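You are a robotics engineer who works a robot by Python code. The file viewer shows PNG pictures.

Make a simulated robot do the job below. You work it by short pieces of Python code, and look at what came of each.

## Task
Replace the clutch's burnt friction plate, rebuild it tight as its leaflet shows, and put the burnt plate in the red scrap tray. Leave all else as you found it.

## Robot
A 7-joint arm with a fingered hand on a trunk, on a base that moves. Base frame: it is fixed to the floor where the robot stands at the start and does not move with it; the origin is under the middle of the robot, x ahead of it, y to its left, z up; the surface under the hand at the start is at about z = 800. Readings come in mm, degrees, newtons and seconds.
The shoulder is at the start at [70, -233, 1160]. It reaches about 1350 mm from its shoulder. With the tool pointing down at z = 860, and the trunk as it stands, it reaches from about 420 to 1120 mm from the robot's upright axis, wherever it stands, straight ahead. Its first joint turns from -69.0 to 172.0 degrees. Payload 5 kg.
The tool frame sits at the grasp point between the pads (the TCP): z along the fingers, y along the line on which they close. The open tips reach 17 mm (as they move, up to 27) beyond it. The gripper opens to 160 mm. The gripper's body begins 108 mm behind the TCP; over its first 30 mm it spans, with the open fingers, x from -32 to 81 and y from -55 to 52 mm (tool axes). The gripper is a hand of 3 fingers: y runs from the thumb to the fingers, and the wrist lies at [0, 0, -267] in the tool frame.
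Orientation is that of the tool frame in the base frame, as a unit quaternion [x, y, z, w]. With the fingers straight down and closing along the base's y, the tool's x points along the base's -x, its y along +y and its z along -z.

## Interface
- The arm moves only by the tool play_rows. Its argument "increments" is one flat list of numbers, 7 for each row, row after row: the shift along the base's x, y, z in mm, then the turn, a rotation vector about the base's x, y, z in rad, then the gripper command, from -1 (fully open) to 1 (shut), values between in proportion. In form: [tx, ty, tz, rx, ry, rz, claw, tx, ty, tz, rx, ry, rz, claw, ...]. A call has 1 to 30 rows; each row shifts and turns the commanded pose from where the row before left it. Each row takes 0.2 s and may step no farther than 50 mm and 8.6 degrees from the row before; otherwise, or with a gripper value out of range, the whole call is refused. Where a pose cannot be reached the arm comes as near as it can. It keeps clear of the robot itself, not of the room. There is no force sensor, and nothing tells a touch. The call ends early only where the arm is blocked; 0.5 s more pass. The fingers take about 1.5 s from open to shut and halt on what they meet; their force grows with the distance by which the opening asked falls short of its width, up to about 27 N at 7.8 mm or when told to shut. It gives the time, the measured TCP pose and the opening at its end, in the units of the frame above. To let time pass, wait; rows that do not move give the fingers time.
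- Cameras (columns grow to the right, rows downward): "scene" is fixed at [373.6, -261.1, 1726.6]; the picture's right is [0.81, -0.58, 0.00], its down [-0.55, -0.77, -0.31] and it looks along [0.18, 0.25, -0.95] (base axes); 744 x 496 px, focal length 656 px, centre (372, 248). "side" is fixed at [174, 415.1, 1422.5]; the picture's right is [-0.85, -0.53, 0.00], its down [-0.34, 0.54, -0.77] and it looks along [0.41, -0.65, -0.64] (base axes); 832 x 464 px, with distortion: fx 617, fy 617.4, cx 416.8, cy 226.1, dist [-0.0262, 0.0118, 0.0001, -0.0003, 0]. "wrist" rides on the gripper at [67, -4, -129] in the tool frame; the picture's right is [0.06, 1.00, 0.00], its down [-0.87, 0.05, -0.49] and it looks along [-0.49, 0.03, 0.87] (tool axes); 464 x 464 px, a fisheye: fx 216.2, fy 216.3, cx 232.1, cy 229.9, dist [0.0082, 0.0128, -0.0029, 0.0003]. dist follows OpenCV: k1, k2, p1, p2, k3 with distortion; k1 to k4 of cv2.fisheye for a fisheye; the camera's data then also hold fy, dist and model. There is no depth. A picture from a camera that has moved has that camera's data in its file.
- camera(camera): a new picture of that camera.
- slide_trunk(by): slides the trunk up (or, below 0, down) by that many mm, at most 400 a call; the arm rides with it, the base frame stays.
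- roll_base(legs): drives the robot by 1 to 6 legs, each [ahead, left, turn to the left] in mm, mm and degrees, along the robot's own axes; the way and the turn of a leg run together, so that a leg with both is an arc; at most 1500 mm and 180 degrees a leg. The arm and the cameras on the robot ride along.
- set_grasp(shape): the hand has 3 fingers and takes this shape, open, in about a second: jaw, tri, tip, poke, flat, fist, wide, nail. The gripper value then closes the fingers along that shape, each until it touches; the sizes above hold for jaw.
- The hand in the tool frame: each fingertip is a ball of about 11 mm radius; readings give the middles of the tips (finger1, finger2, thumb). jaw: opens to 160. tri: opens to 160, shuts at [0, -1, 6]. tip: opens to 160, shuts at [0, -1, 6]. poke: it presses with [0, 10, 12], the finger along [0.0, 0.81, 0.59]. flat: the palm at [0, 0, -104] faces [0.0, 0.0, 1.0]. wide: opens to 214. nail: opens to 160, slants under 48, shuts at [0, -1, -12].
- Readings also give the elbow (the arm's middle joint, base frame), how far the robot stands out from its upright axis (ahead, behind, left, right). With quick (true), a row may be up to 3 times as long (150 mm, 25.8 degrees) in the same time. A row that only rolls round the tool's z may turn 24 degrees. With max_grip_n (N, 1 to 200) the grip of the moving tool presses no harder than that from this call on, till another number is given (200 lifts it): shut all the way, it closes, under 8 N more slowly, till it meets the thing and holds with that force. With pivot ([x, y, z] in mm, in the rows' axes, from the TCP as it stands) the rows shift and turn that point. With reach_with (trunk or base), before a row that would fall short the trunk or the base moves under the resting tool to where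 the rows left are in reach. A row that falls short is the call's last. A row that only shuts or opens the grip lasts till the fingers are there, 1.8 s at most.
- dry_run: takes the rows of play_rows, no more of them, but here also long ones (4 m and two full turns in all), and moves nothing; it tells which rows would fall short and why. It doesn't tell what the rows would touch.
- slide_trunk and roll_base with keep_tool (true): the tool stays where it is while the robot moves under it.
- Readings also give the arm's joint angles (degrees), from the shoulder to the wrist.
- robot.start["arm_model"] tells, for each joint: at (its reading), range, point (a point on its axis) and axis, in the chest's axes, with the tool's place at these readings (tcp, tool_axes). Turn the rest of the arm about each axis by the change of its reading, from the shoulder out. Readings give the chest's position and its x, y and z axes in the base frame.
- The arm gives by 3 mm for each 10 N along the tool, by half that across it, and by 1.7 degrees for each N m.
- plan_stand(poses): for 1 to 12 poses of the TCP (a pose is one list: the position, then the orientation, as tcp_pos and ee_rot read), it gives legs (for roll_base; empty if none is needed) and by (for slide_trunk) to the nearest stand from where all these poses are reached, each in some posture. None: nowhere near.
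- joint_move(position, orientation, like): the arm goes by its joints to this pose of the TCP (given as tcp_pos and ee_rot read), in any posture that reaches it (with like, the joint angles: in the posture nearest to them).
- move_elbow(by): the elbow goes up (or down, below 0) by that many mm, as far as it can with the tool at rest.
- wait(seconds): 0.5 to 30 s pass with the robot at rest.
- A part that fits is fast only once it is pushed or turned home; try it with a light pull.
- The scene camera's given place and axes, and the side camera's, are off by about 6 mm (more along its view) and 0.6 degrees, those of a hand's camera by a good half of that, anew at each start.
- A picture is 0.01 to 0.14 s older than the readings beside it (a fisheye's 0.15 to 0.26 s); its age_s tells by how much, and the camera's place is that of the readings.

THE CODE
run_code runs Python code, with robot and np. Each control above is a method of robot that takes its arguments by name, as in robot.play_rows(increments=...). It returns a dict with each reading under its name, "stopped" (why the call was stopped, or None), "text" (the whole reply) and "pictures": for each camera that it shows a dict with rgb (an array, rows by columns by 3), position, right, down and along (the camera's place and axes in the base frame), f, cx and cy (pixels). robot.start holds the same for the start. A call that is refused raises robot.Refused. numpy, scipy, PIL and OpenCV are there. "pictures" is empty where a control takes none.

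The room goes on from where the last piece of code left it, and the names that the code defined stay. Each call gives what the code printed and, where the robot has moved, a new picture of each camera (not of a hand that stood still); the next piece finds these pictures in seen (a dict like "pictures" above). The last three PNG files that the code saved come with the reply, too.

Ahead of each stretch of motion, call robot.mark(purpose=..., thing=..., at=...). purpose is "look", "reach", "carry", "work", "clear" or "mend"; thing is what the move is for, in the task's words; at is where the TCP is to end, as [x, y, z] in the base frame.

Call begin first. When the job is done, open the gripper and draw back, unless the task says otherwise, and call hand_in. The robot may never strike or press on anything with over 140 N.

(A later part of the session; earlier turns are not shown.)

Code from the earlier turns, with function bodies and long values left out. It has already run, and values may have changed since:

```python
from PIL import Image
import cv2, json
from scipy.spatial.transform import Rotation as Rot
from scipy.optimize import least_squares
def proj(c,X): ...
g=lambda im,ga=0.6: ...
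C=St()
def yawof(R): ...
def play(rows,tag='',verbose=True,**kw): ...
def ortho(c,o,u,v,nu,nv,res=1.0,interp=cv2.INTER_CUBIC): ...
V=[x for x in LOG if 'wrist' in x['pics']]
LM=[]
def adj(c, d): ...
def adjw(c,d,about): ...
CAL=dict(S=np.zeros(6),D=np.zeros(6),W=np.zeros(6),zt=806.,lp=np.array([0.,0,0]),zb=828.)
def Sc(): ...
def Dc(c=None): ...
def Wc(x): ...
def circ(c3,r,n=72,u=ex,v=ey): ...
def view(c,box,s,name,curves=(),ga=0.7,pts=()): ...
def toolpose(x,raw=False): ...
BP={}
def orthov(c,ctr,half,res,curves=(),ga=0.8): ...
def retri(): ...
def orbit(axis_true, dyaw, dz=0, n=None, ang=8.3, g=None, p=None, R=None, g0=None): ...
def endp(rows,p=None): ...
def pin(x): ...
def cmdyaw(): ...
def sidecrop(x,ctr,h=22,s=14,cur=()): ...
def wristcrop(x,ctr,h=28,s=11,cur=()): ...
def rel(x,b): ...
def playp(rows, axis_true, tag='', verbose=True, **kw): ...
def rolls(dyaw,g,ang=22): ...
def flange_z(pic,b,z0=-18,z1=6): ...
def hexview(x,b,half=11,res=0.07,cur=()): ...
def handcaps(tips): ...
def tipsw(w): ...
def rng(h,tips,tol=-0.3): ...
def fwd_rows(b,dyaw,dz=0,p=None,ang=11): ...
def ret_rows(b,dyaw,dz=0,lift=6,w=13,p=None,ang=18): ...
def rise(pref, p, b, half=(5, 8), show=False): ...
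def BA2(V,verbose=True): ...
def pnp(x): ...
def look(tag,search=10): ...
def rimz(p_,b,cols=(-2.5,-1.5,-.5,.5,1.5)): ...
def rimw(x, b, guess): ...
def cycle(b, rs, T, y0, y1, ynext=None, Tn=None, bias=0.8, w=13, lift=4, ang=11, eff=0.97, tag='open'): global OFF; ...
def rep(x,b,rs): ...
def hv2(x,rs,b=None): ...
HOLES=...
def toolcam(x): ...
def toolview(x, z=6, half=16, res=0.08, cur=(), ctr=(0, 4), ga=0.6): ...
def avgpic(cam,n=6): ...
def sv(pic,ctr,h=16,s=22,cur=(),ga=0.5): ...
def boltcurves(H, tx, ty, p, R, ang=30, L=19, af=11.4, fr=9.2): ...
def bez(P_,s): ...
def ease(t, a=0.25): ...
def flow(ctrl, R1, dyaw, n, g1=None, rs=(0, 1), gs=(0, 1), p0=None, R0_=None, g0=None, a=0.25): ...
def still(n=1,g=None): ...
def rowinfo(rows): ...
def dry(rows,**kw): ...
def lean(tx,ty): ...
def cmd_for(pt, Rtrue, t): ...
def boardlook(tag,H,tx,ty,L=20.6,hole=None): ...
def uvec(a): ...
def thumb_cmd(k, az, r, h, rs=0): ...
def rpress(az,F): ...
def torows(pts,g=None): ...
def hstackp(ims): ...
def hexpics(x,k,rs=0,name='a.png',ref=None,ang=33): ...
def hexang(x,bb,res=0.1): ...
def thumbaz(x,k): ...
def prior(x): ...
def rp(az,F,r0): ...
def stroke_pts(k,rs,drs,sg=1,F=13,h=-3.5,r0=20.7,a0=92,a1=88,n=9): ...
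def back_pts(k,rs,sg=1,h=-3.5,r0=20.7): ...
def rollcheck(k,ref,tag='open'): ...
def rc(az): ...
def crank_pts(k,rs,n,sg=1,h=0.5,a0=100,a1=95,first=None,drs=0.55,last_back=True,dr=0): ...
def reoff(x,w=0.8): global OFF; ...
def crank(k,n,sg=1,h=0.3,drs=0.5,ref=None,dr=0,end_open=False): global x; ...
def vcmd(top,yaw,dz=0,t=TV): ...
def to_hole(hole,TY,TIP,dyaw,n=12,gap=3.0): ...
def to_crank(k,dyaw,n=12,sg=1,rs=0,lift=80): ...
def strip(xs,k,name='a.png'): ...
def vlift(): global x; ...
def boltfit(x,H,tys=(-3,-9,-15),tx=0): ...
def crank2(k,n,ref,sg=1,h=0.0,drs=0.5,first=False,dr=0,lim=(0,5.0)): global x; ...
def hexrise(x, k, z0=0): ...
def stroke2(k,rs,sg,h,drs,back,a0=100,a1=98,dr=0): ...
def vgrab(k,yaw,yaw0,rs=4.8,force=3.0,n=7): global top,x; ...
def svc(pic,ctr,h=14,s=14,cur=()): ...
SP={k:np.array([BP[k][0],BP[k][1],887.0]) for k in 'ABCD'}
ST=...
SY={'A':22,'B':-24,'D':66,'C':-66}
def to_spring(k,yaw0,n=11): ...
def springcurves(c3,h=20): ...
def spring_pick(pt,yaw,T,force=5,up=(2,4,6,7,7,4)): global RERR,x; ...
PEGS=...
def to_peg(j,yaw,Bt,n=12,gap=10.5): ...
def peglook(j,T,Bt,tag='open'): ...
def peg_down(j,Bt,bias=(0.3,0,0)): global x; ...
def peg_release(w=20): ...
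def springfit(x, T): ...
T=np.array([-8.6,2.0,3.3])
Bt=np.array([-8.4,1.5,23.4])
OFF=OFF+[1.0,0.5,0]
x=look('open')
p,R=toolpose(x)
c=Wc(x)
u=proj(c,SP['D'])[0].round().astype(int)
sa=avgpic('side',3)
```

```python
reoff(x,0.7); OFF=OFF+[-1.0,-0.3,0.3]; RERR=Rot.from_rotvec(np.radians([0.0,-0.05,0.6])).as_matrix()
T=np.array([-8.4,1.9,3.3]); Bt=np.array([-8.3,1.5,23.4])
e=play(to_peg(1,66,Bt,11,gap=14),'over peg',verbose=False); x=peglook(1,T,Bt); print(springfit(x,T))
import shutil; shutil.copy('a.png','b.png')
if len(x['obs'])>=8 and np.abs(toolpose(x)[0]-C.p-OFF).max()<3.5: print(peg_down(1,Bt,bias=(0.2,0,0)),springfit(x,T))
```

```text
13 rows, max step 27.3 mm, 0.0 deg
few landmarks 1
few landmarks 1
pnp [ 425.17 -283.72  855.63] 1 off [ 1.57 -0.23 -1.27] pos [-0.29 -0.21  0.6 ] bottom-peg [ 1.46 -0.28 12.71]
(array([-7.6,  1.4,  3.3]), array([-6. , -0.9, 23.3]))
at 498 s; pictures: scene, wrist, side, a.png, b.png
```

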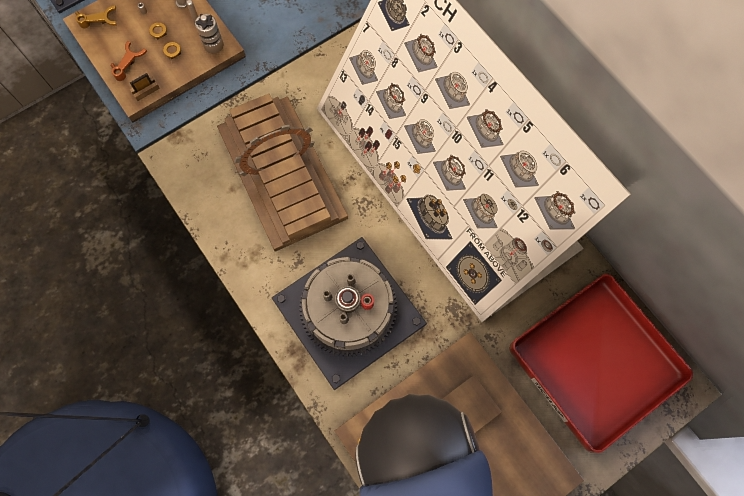

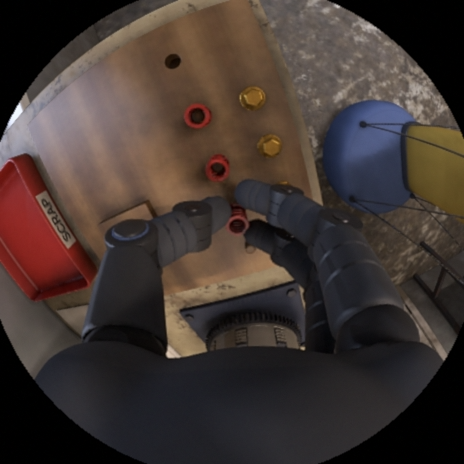

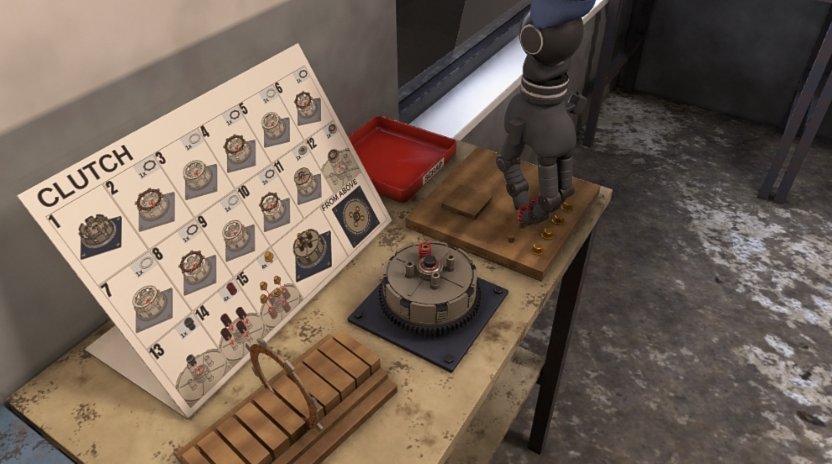

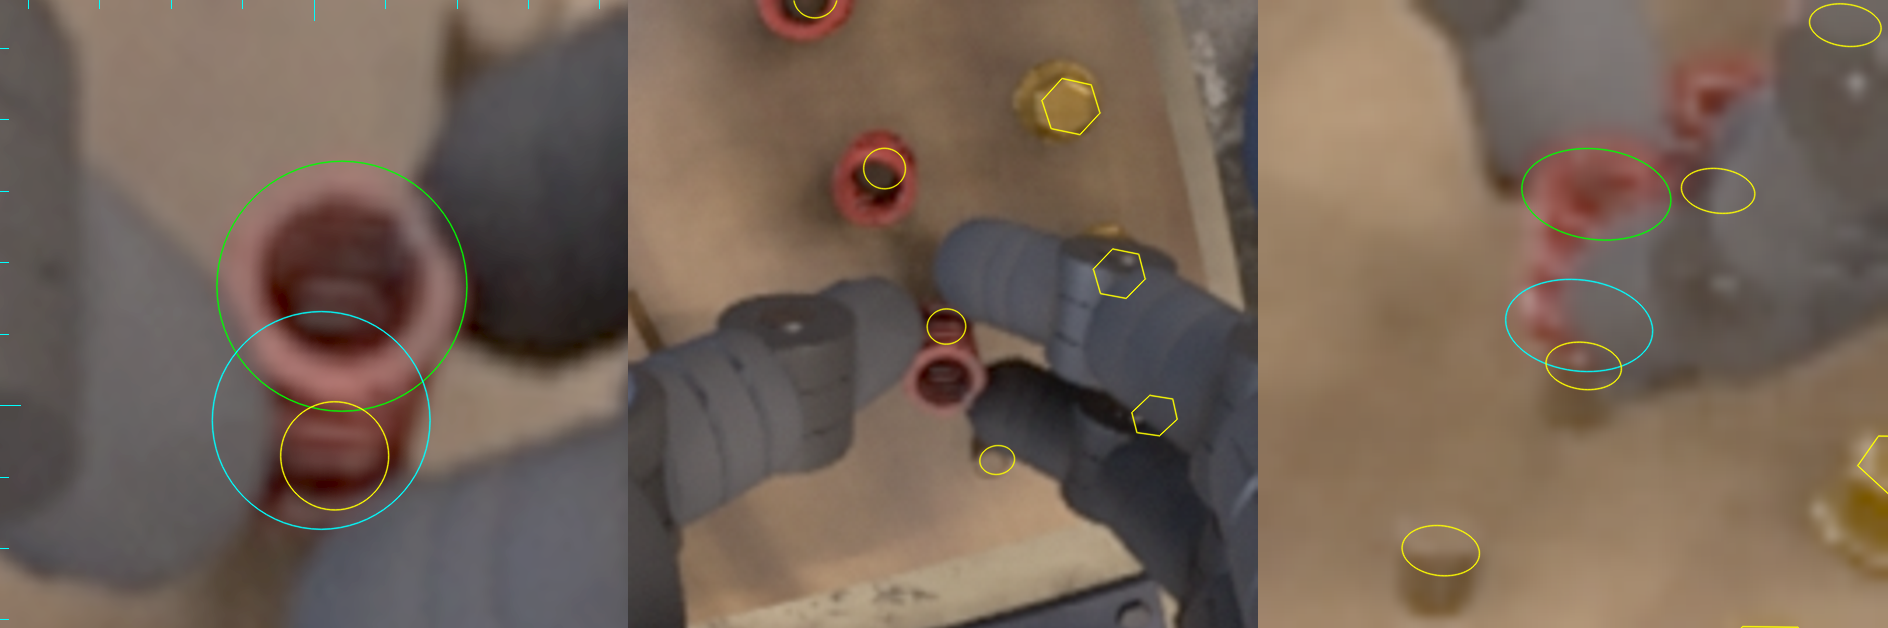

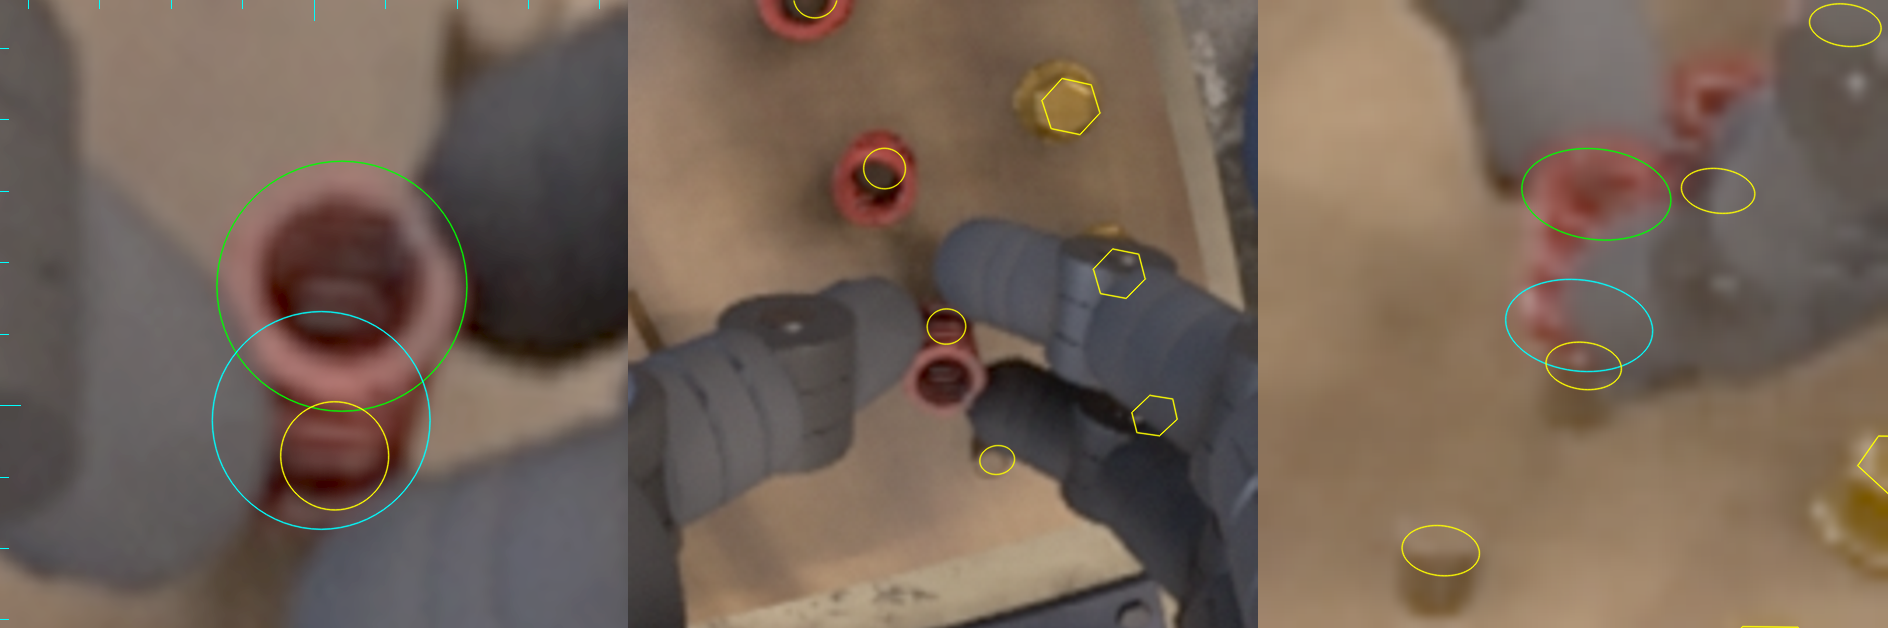

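```python
def blob(c,X,kind,half=17,res=0.2):
    im=orthov(c,X,half,res,[],1.0).astype(float); n=len(im)
    if (im.sum(2)==0).mean()>0.02: return None
    if kind=='gold':
        y=(im[...,1]-im[...,2])/(im[...,0]+3); bg=np.median(y); m=y>max(bg+0.13,0.27)
    else:
        L=im.mean(2); m=L<0.6*np.median(L)
    m=cv2.morphologyEx(m.astype(np.uint8),cv2.MORPH_CLOSE,np.ones((7,7)))
    nl,lab,st,ce=cv2.connectedComponentsWithStats(m)
    if nl<2: return None
    j=1+np.argmax([st[i,4]*(np.hypot(*(ce[i]-n/2))<8/res) for i in range(1,nl)])
    hull=cv2.convexHull(np.c_[np.nonzero(lab==j)][:,::-1].astype(np.float32)); M=cv2.moments(hull)
    if M['m00']<10: return None
    u,v=M['m10']/M['m00'],M['m01']/M['m00']
    return np.array(X)+[half-v*res,half-u*res,0],M['m00']*res*res
def boltsil(c,h):
    pts=np.vstack([circ(h,9.2),circ(h+[0,0,1.8],9.2),circ(h+[0,0,9.5],6.2)]); d=pts-c['position']; Y=c['position']+d*((h[2]-c['position'][2])/d[:,2:3])
    M=cv2.moments(cv2.convexHull((Y[:,:2]-h[:2]).astype(np.float32))); return h+[M['m10']/M['m00'],M['m01']/M['m00'],0],abs(M['m00'])
PH=np.array([428,-405.75,819.5])
for v in V[-22:]:
    p=toolpose(v)[0]
    if p[1]<-200:
        c=Wc(v); o=[]
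        for h in HOLES:
            r_=blob(c,h,'gold'); s=boltsil(c,h)
            o.append(None if r_ is None else ((r_[0]-s[0])[:2].round(1).tolist(),round(r_[1]/s[1],2)))
        r_=blob(c,PH,'dark'); print(len(v['obs']),p.round(0),o,None if r_ is None else (r_[0].round(1),round(r_[1])))
```

```text
14 [ 384. -364.  851.] [None, None, None, ([7.8, 6.6], 0.47)] (array([ 439.9, -390. ,  819.5]), 8)
13 [ 386. -362.  847.] [None, None, None, ([8.7, 6.6], 0.41)] (array([ 439.8, -405.4,  819.5]), 5)
12 [ 386. -363.  843.] [None, None, None, ([7.0, 5.1], 0.39)] None
12 [ 431. -355.  853.] [([-0.2, -0.2], 0.9), ([0.9, -0.5], 1.04), ([0.2, -1.1], 1.04), ([1.0, -1.0], 0.99)] (array([ 429.2, -407.6,  819.5]), 121)
12 [ 432. -353.  844.] [([-0.3, -0.4], 0.89), ([0.6, -0.5], 1.02), ([-0.2, -1.0], 1.03), ([0.6, -0.7], 1.0)] (array([ 428.6, -407.1,  819.5]), 120)
11 [ 416. -311.  858.] [([0.3, 0.1], 1.02), ([0.4, 0.2], 1.01), ([-0.1, -0.5], 0.97), ([0.0, 0.0], 0.91)] (array([ 440.5, -403.1,  819.5]), 135)
6 [ 417. -314.  844.] [([0.5, -0.2], 1.05), ([0.8, -0.2], 1.02), ([0.4, -0.9], 0.96), ([0.6, -0.5], 0.9)] (array([ 436.4, -396.6,  819.5]), 262)
1 [ 425. -284.  856.] [None, ([-0.9, -8.1], 0.13), ([1.3, -0.2], 0.95), ([1.7, 0.6], 0.97)] (array([ 429.2, -404.9,  819.5]), 113)
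at 498 s; pictures: none, as the robot has not moved
```

```python
PH=np.array([428.9,-407.3,819.5]); HBP=[h+[a,b_,0] for h,(a,b_) in zip(HOLES,((0.1,-0.2),(0.7,-0.25),(0.1,-0.9),(0.55,-0.55)))]
INBOARD=[True]*4; PHFREE=True
def pnp2(x,extra):
    k=list(x['obs']); X=[LM[i]['X'] for i in k]+[e_[0] for e_ in extra]; U=[x['obs'][i] for i in k]+[e_[1] for e_ in extra]
    if len(X)<2: x['d']=np.zeros(6); return
    X=np.array(X); U=np.array(U); c0=adj(x['pics']['wrist'],CAL['W'])
    def f(d):
        res=((proj(adjw(c0,d,x['pos']),X)-U)/0.4).ravel(); res=np.sign(res)*np.sqrt(4*np.log1p(res**2/4))
        return np.r_[res,d/prior(x)]
    x['d']=least_squares(f,x.get('d',np.zeros(6))).x; x['nx']=len(extra)
def addblobs(x):
    for it in range(2):
        c=Wc(x); ex_=[]
        for h,ok in zip(HBP,INBOARD):
            if not ok: continue
            r_=blob(c,h,'gold'); s=boltsil(c,h)
            if r_ is not None and 0.88<r_[1]/s[1]<1.12 and np.linalg.norm(r_[0]-s[0])<4: ex_.append((s[0],proj(c,r_[0])[0]))
        r_=blob(c,PH,'dark') if PHFREE else None
        if r_ is not None and 100<r_[1]<132 and np.linalg.norm(r_[0]-PH)<4: ex_.append((PH,proj(c,r_[0])[0]))
        pnp2(x,ex_)
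_look=look
def look(tag,search=10):
    x=_look(tag,search); x['nx']=0
    if x['pos'][1]<-170: addblobs(x)
    return x
addblobs(x); p,R=toolpose(x); print(x['nx'],p,p+R@Bt-PEGS[1],p-x['pos'])
print(peg_down(1,Bt,bias=(0.2,0,0)),springfit(x,T),x['nx'])
```

```text
3 [ 424.19 -284.71  857.88] [ 0.45 -1.29 14.94] [ 0.89 -1.01  0.38]
few landmarks 1
pnp [ 423.45 -283.25  844.27] 1 off [-0.48  0.16  0.83] pos [ 0.66  0.92 -1.24] bottom-peg [-0.31  0.13  1.32]
0.830029920070956 (array([-8.7,  1. ,  3.3]), array([-6. , -0.4, 23.3])) 3
at 500 s; pictures: scene, wrist, side, a.png
```

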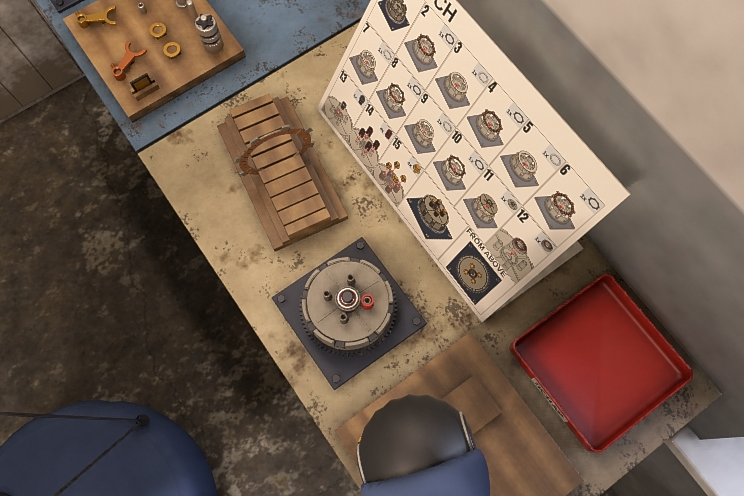

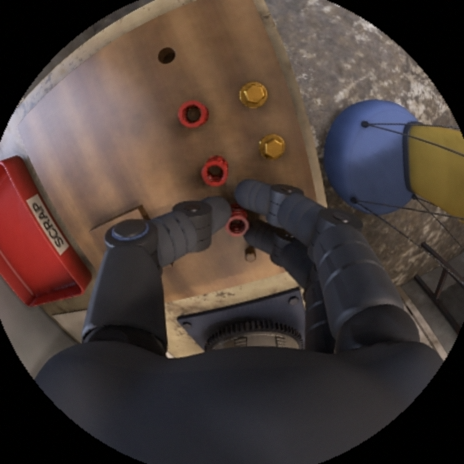

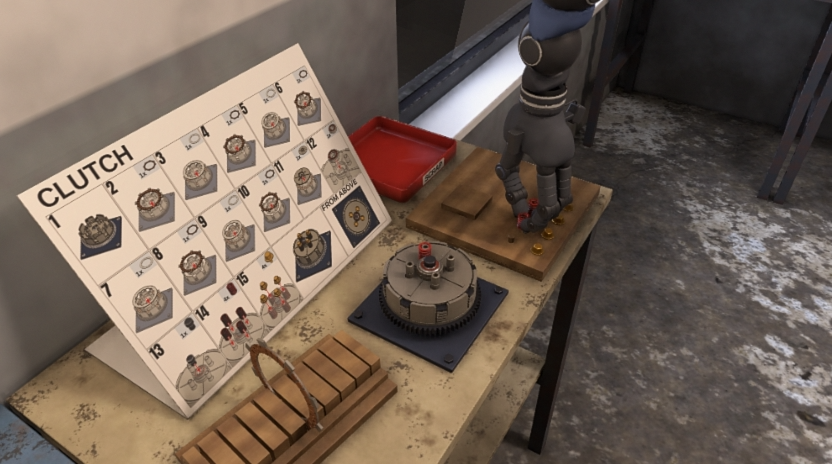

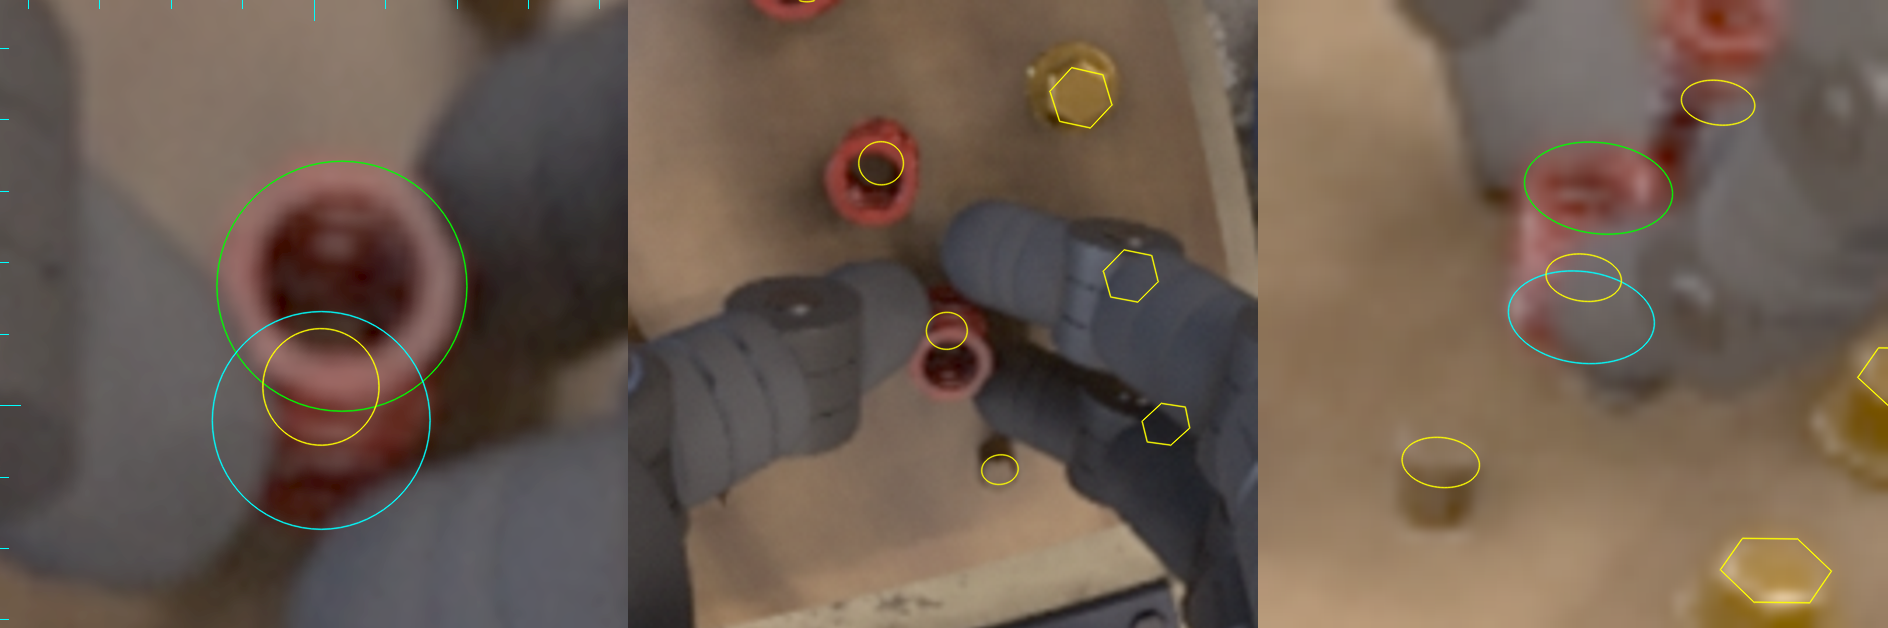

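```python
peg_release(); OFF=OFF+[1.0,0.5,0]
e=play(to_spring('C',66,12),'over spring',verbose=False,quick=True)
x=look('open'); p,R=toolpose(x); print('off',p-C.p-OFF,len(x['obs']),rel(x,SP['C']))
c=Wc(x); u=proj(c,SP['C'])[0].round().astype(int); sa=avgpic('side',3)
Image.fromarray(hstackp([view(c,(u[0]-50,u[1]-60,u[0]+50,u[1]+40),6,None,sum([springcurves(SP[k]) for k in 'C'],[])),sv(sa,PEGS[2]+[0,0,10],30,10,springcurves(PEGS[1]+[0,0,20]))])).save('b.png')
assert len(x['obs'])>25 and np.abs(p-C.p-OFF).max()<4
spring_pick(SP['C'],SY['C'],ST['C']); print(springfit(x,ST['C']))
```

```text
14 rows, max step 26.1 mm, 14.9 deg
[[422.0, -282.0, 870.0], [423.0, -280.0, 883.0], [426.0, -269.0, 902.0], [433.0, -251.0, 918.0], [442.0, -228.0, 929.0], [450.0, -205.0, 935.0], [460.0, -180.0, 938.0], [469.0, -156.0, 937.0], [477.0, -132.0, 932.0], [484.0, -113.0, 923.0], [488.0, -103.0, 916.0], [489.0, -100.0, 913.0], [489.0, -100.0, 913.0], [489.0, -100.0, 913.0]]
off [-1.82 -0.52 -1.28] 32 [ 7.56  1.68 21.72]
shut t 507.0 pos [491.5 -99.2 890.5] err [ 0.3   0.18 -4.08] rerr [ 0.04 -0.15  0.94] yaw -65.8 w 6.6 
   tips [[14.9, 13.9, 7.9], [-14.9, 8.6, 6.3], [0.5, -18.5, 4.8]] q [ 115.7   29.  -114.2  110.5  -71.8   16.7  145.4]
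off [0.69 0.59 0.58] rel [ 7.55 -1.05  3.58]
up t 508.5 pos [494.3 -99.9 920.9] err [ 3.1  -0.52 -3.68] rerr [ 0.08 -0.31  0.94] yaw -65.8 w 6.6 
   tips [[14.9, 13.9, 7.9], [-14.9, 8.6, 6.3], [0.5, -18.5, 4.8]] q [ 118.1   29.1 -113.8  110.3  -72.7   19.2  145.1]
off [ 0.26  0.96 -2.25]
(array([7.6, 0.5, 3. ]), array([ 9.1, -0.7, 23. ]))
at 509 s; pictures: scene, wrist, side, b.png, a.png
```

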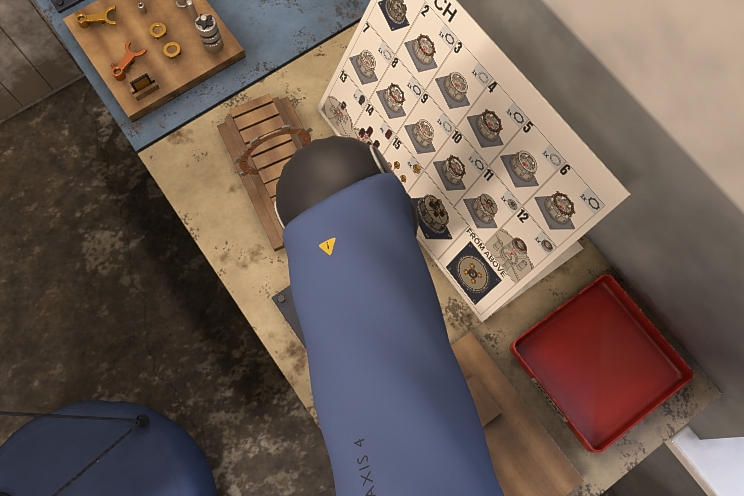

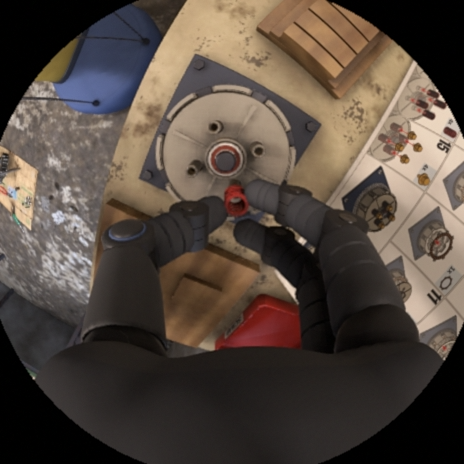

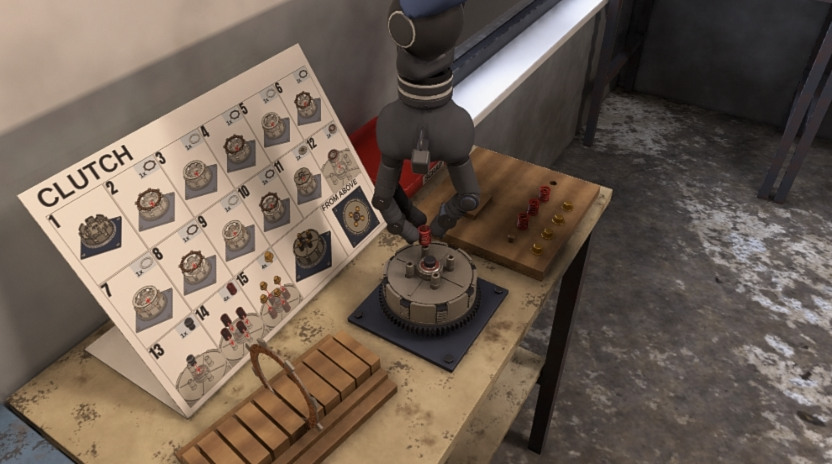

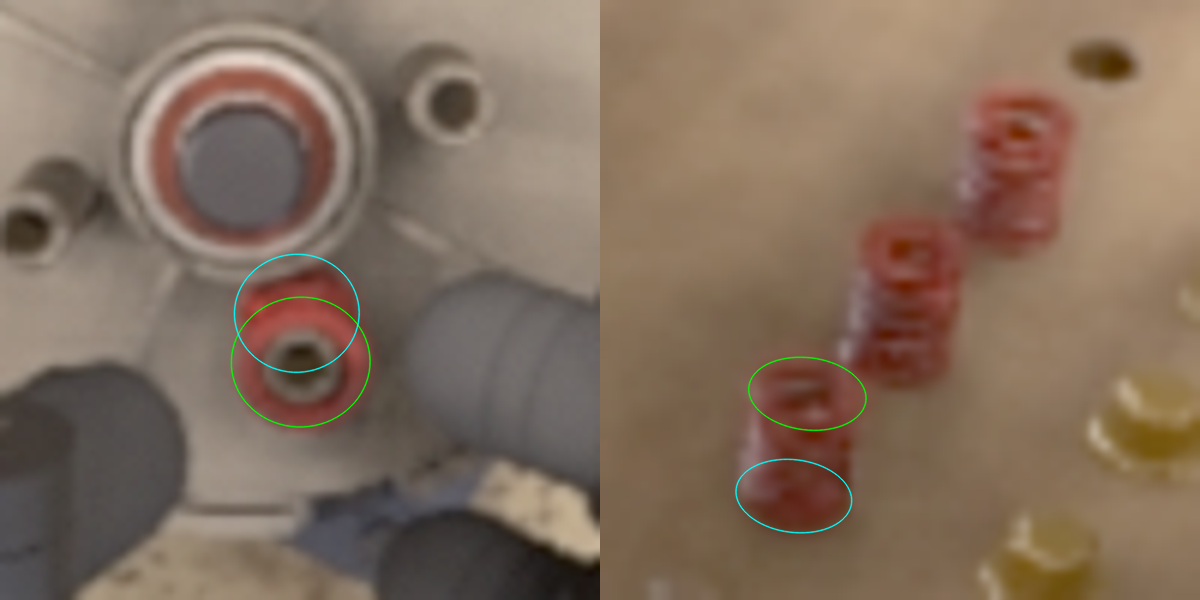

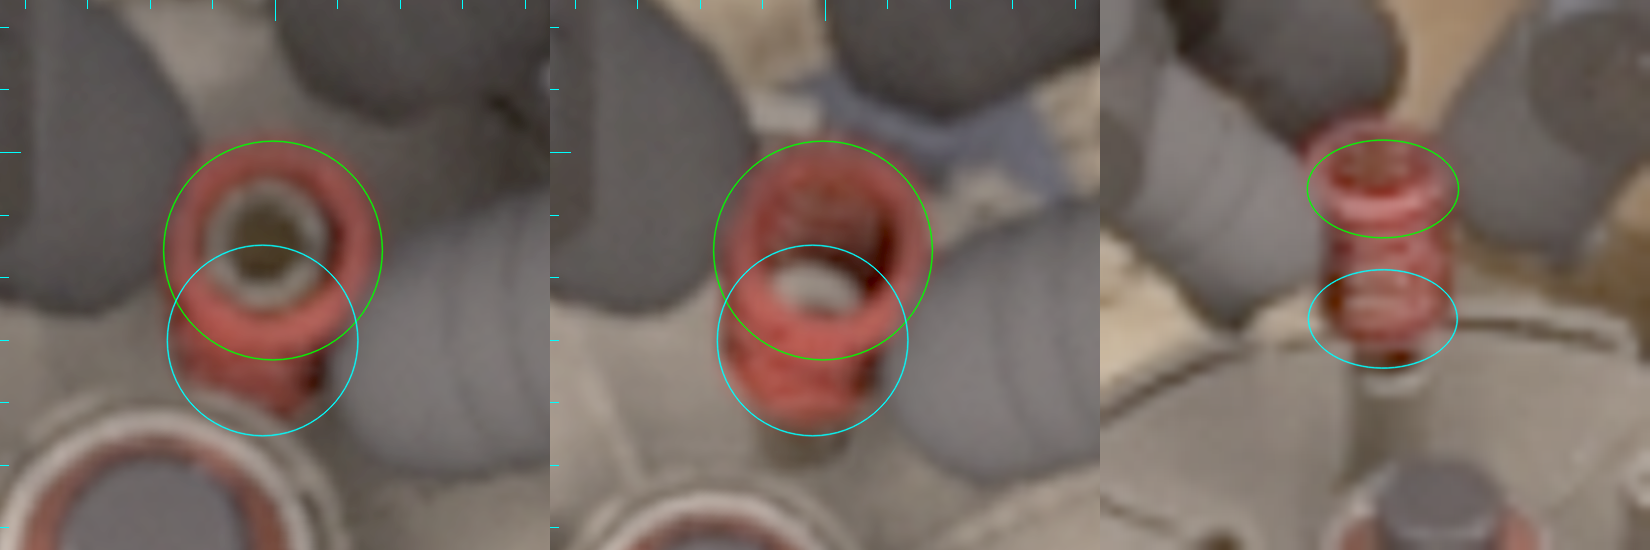

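```python
OFF=OFF+[0.2-0.8,0.6-0.3,0.5]; RERR=Rot.from_rotvec(np.radians([0.0,-0.05,0.8])).as_matrix()
T=np.array([7.5,0.0,3.3]); Bt=np.array([7.6,-0.5,23.4])
e=play(to_peg(0,-66,Bt,10,gap=14),'over peg',verbose=False); x=peglook(0,T,Bt); print(springfit(x,T),x['nx'])
shutil.copy('a.png','b.png')
if len(x['obs'])+3*x['nx']>=8 and np.abs(toolpose(x)[0]-C.p-OFF).max()<3.5: print(peg_down(0,Bt,bias=(0.2,0,0)),springfit(x,T))
```

```text
12 rows, max step 26.5 mm, 0.0 deg
pnp [ 428.73 -241.16  857.14] 8 off [-0.77  0.98  0.24] pos [-0.1   0.94  0.7 ] bottom-peg [-0.76  0.99 14.24]
(array([7.8, 0.8, 3.3]), array([ 8.8, -0.9, 23.3])) 1
pnp [ 430.09 -241.67  843.36] 8 off [ 0.4   0.49 -0.04] pos [ 2.01  0.26 -0.6 ] bottom-peg [0.6  0.47 0.46]
-0.037504515489672485 (array([6.7, 1. , 3.3]), array([ 8.5, -0.4, 23.3]))
at 513 s; pictures: scene, wrist, side, b.png, a.png
```

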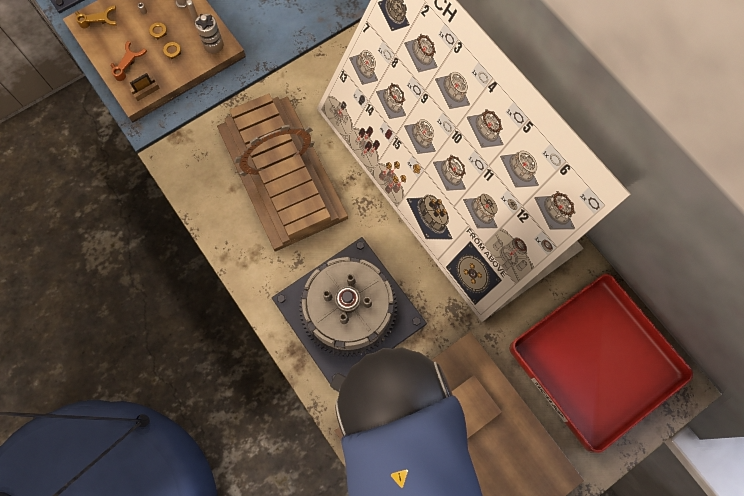

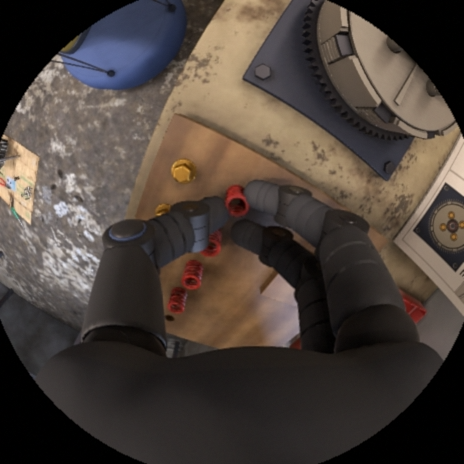

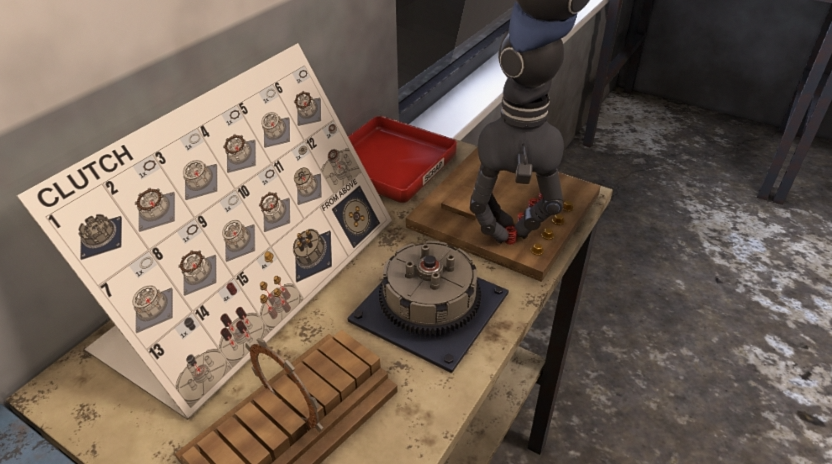

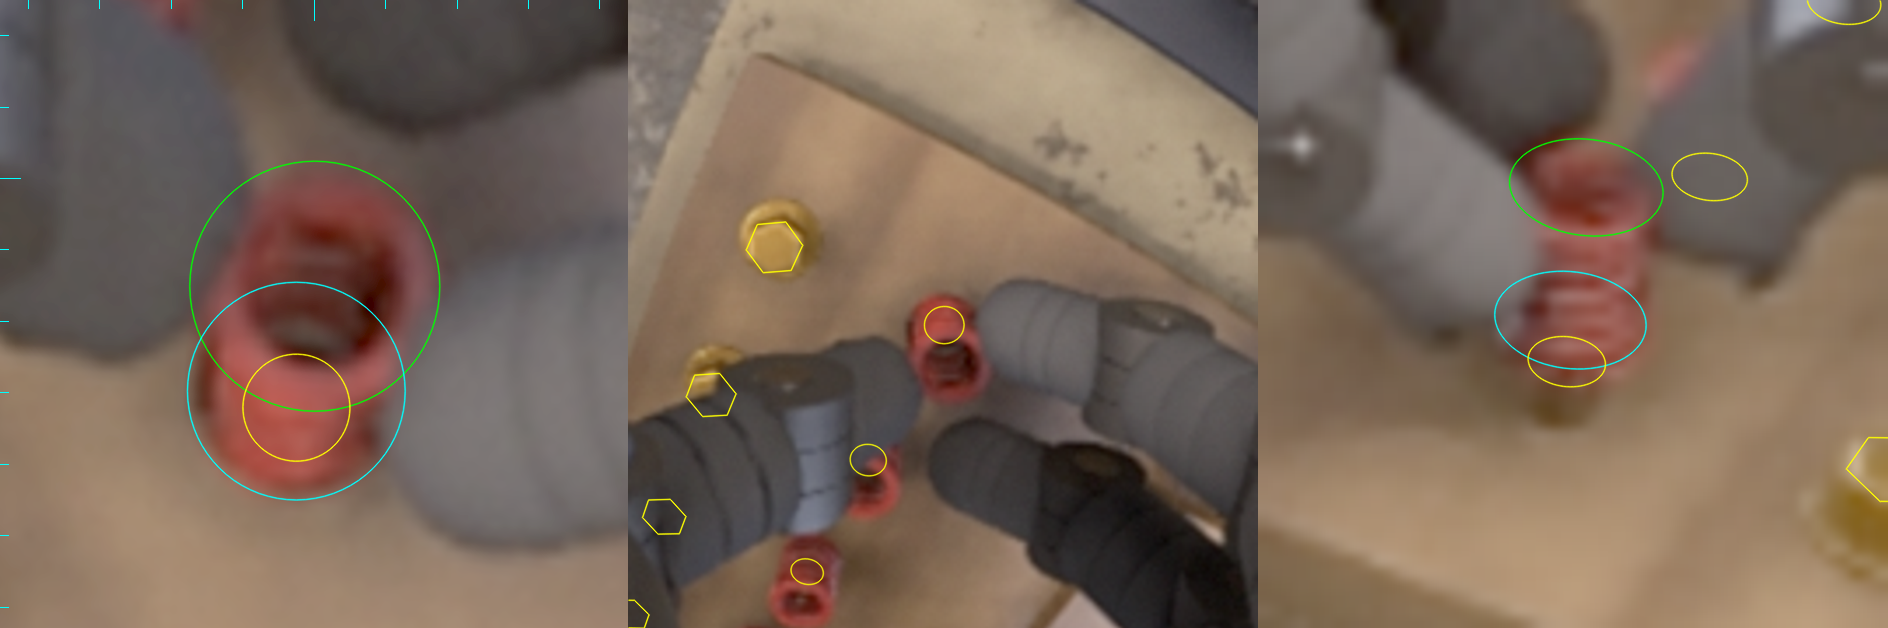

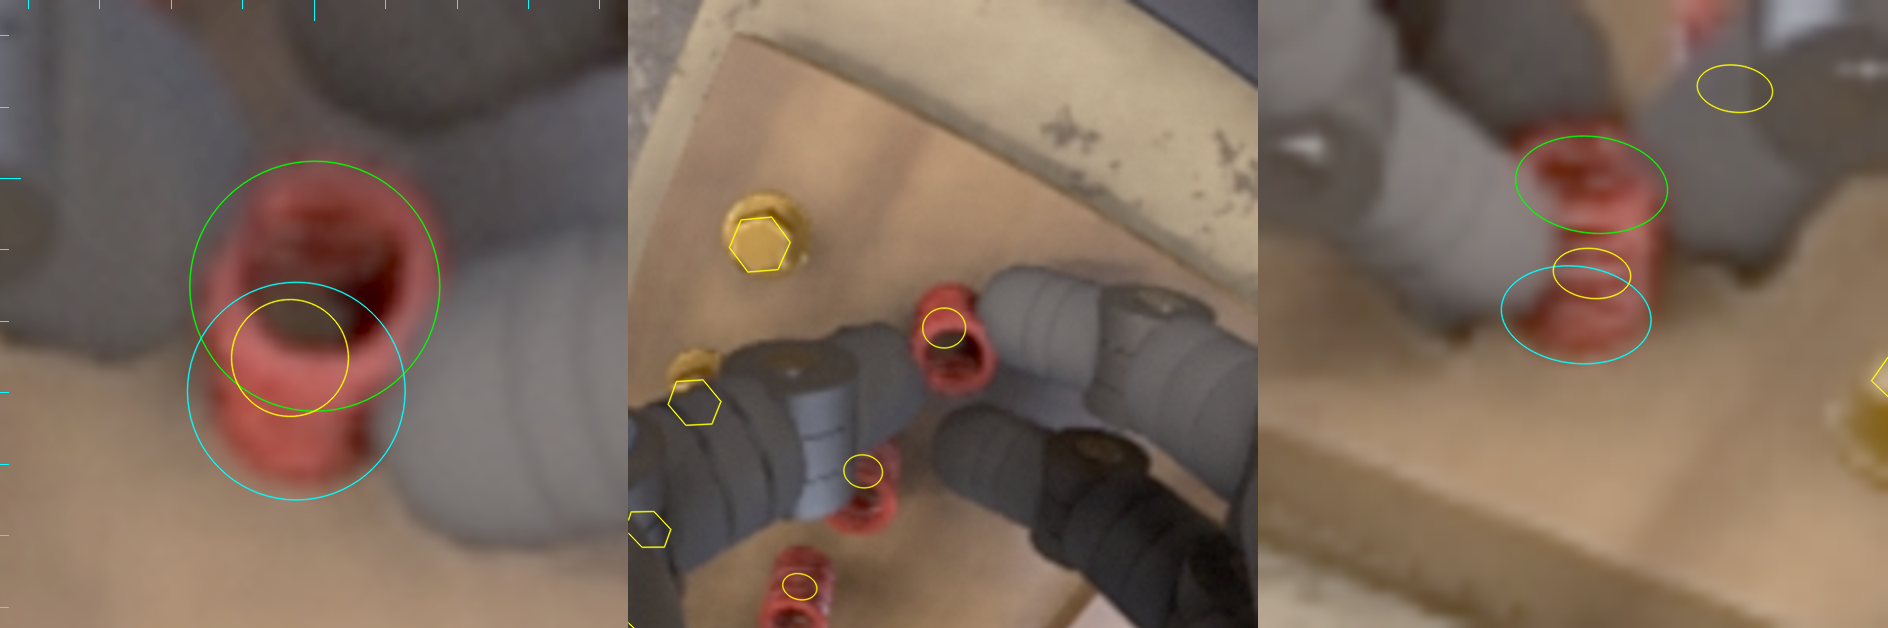

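```python
sc=avgpic('scene',10); sd=avgpic('side',10)
Sa=adj(sc,CAL['S']); Da=Dc(sd)
vv=np.array([0.51,0,0.86]); vv/=np.linalg.norm(vv)
o=np.array([669.0,225,898.0])+vv*75
Image.fromarray(g(ortho(Sa,o,(0,-1,0),-vv,1700,760,0.25),0.9)).save('a.png')
Image.fromarray(g(ortho(Da,o,(0,-1,0),-vv,1700,760,0.25),0.9)).save('b.png')
Image.fromarray(hstackp([orthov(Sa,[470.6,-75.2,867],75,0.18),sv(sd,np.array([470.6,-75.2,860]),60,7,ga=0.7)])).save('c.png')
```

```text
at 513 s; pictures: a.png, b.png, c.png
```

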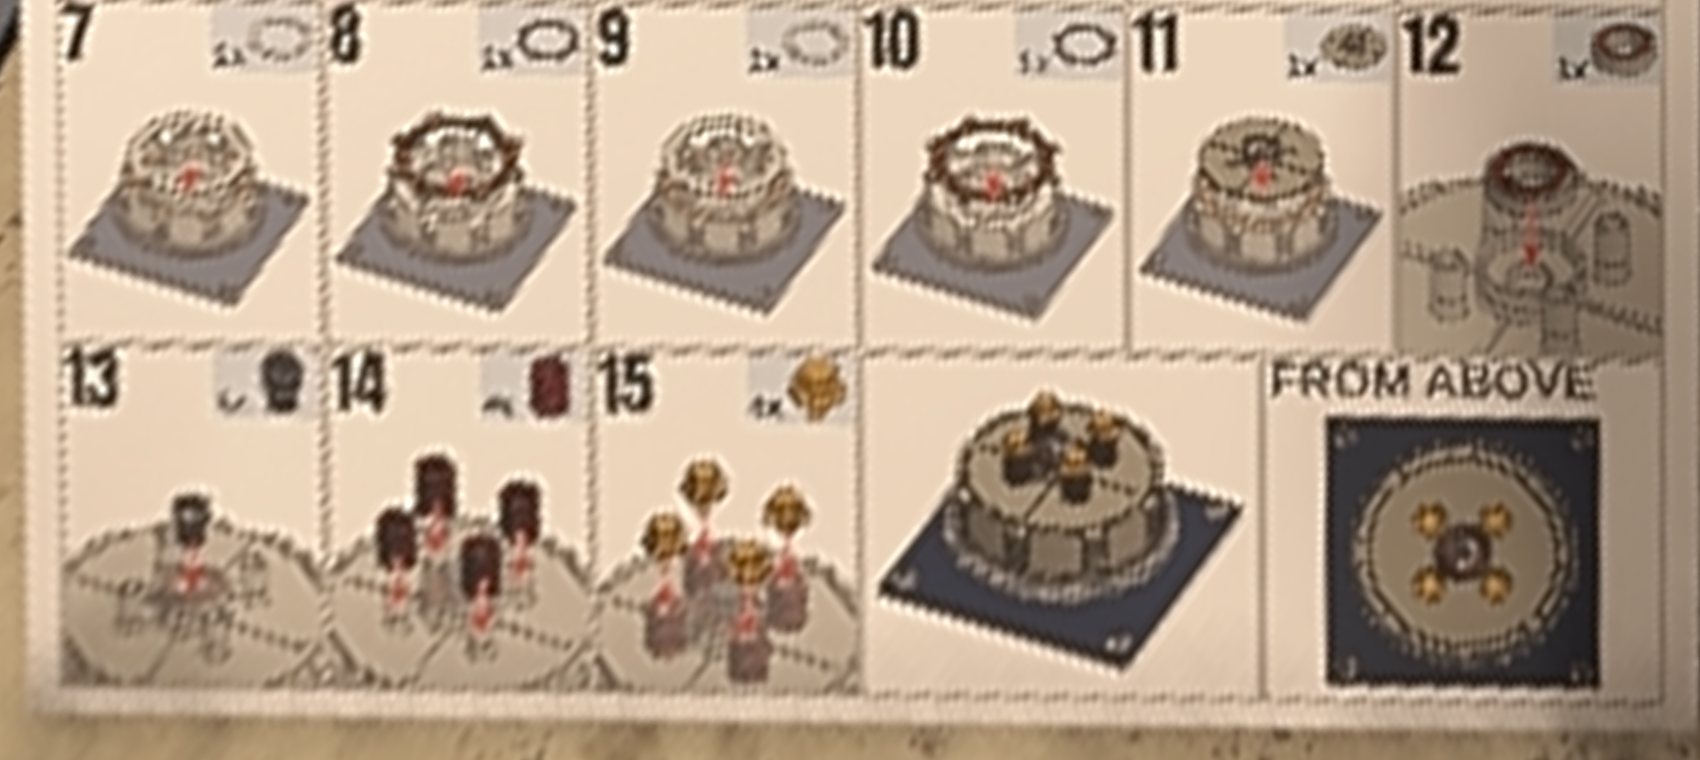

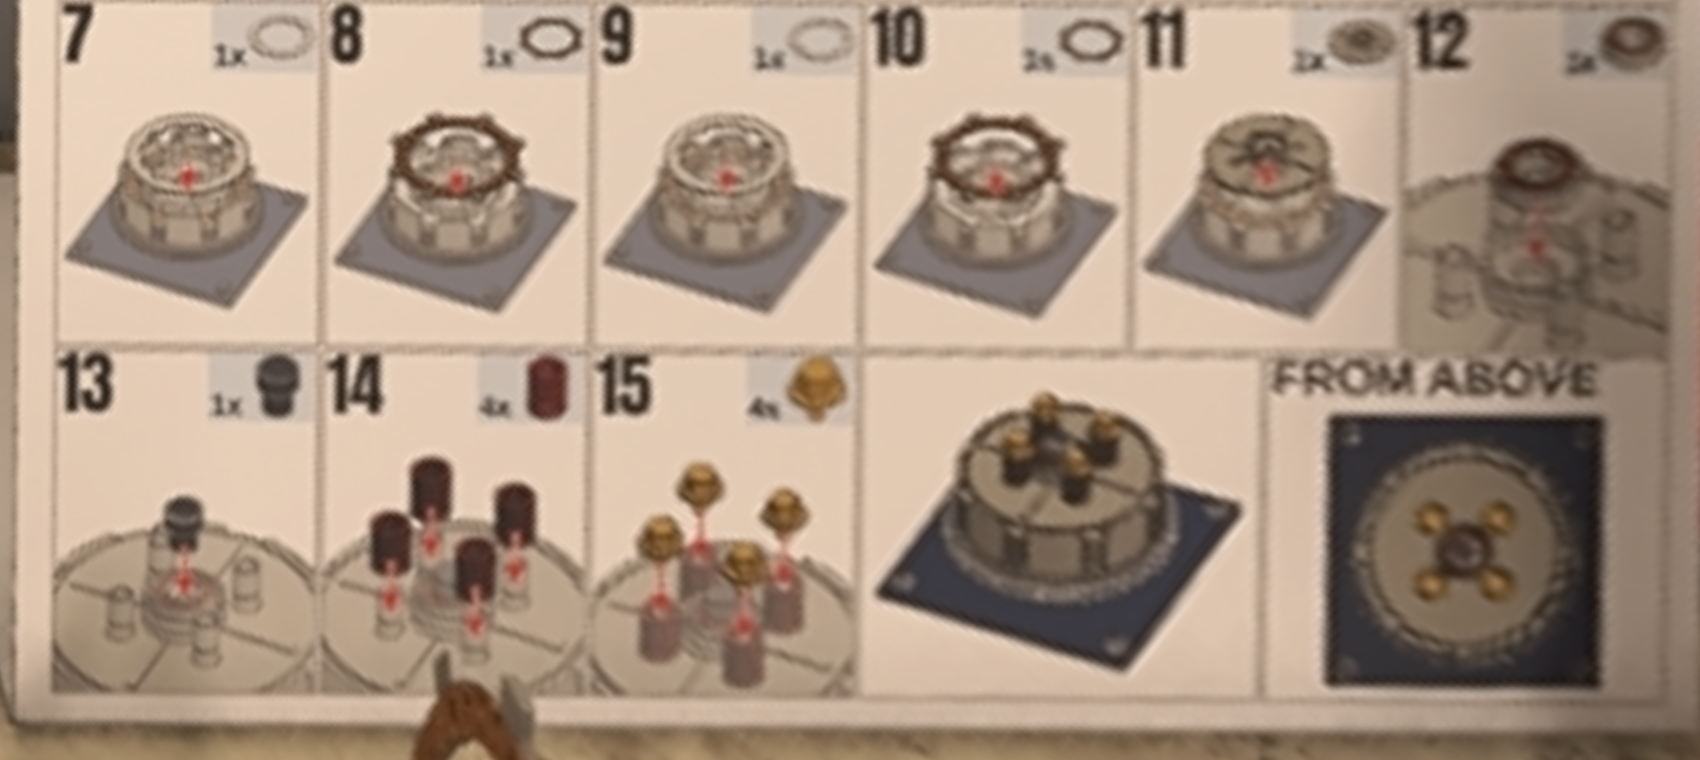

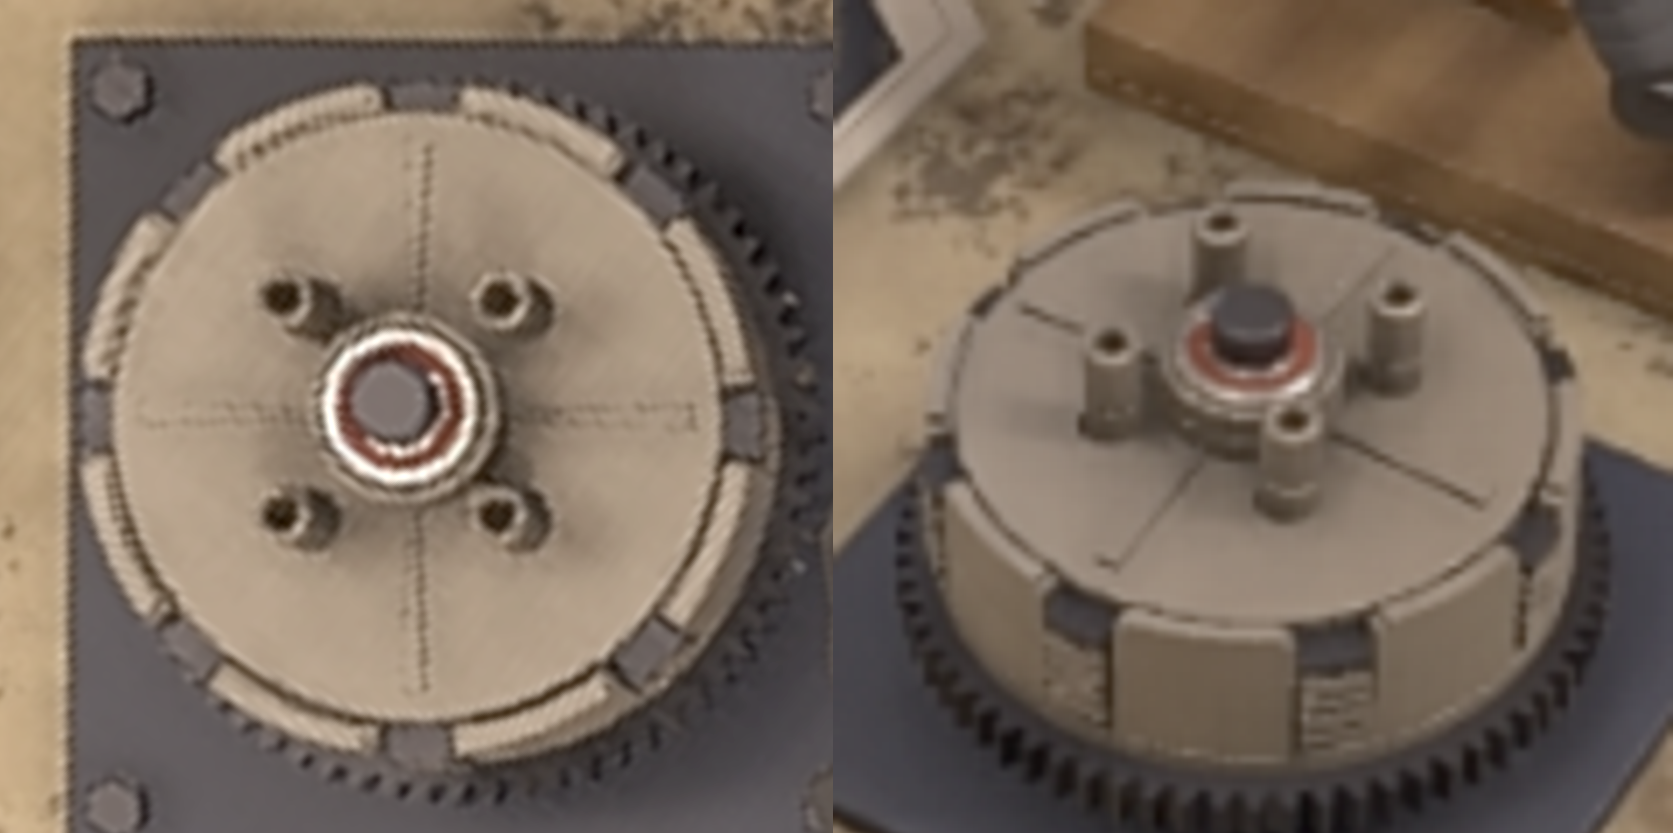

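```python
cc=np.array([470.6,-74.8,0])
def Z(z): return cc+[0,0,z]
cur=[circ(Z(867),16.5),(circ(Z(877),16.5),(0,255,255)),(circ(Z(880),14),(255,0,255)),(circ(Z(888.3),7),(255,255,0))]+[(circ(np.r_[BP[k][:2],886],4.5),(255,255,0)) for k in 'ABCD']+[circ(np.r_[BP[k][:2],867],5.2) for k in 'ABCD']
a_=hstackp([sv(sd,Z(876),30,14,ga=0.8),sv(sd,Z(876),30,14,cur,ga=0.8)]); Image.fromarray(a_).save('a.png')
# hand camera pictures of the bare boss
cands=[v for v in V[-14:] if toolpose(v)[0][1]>-150]
print([(v['tag'],toolpose(v)[0].round(0),round(yawof(toolpose(v)[1]))) for v in cands])
ims=[]
for v in (cands[-3],cands[-1]):
    c=Wc(v); u=proj(c,Z(876))[0].round().astype(int); ims.append(view(c,(u[0]-45,u[1]-45,u[0]+45,u[1]+45),9,None,cur,0.8))
Image.fromarray(hstackp(ims)).save('b.png')
# oblique look at the basket from the last hand picture
c=Wc(x); view(c,(290,0,464,174),6,'c.png',[circ(Z(867),53.5),(circ(Z(867),61.5),(0,255,255))],0.7)
```

```text
[('pull', array([444., -53., 891.]), -24), ('mov', array([444., -53., 919.]), -24), ('open', array([ 450., -100.,  910.]), 66), ('pull', array([ 448., -101.,  890.]), 66), ('mov', array([ 448., -101.,  920.]), 66), ('open', array([ 491., -101.,  909.]), -66), ('pull', array([ 493., -100.,  891.]), -66), ('mov', array([ 493., -100.,  918.]), -66)]
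at 513 s; pictures: a.png, b.png, c.png
```

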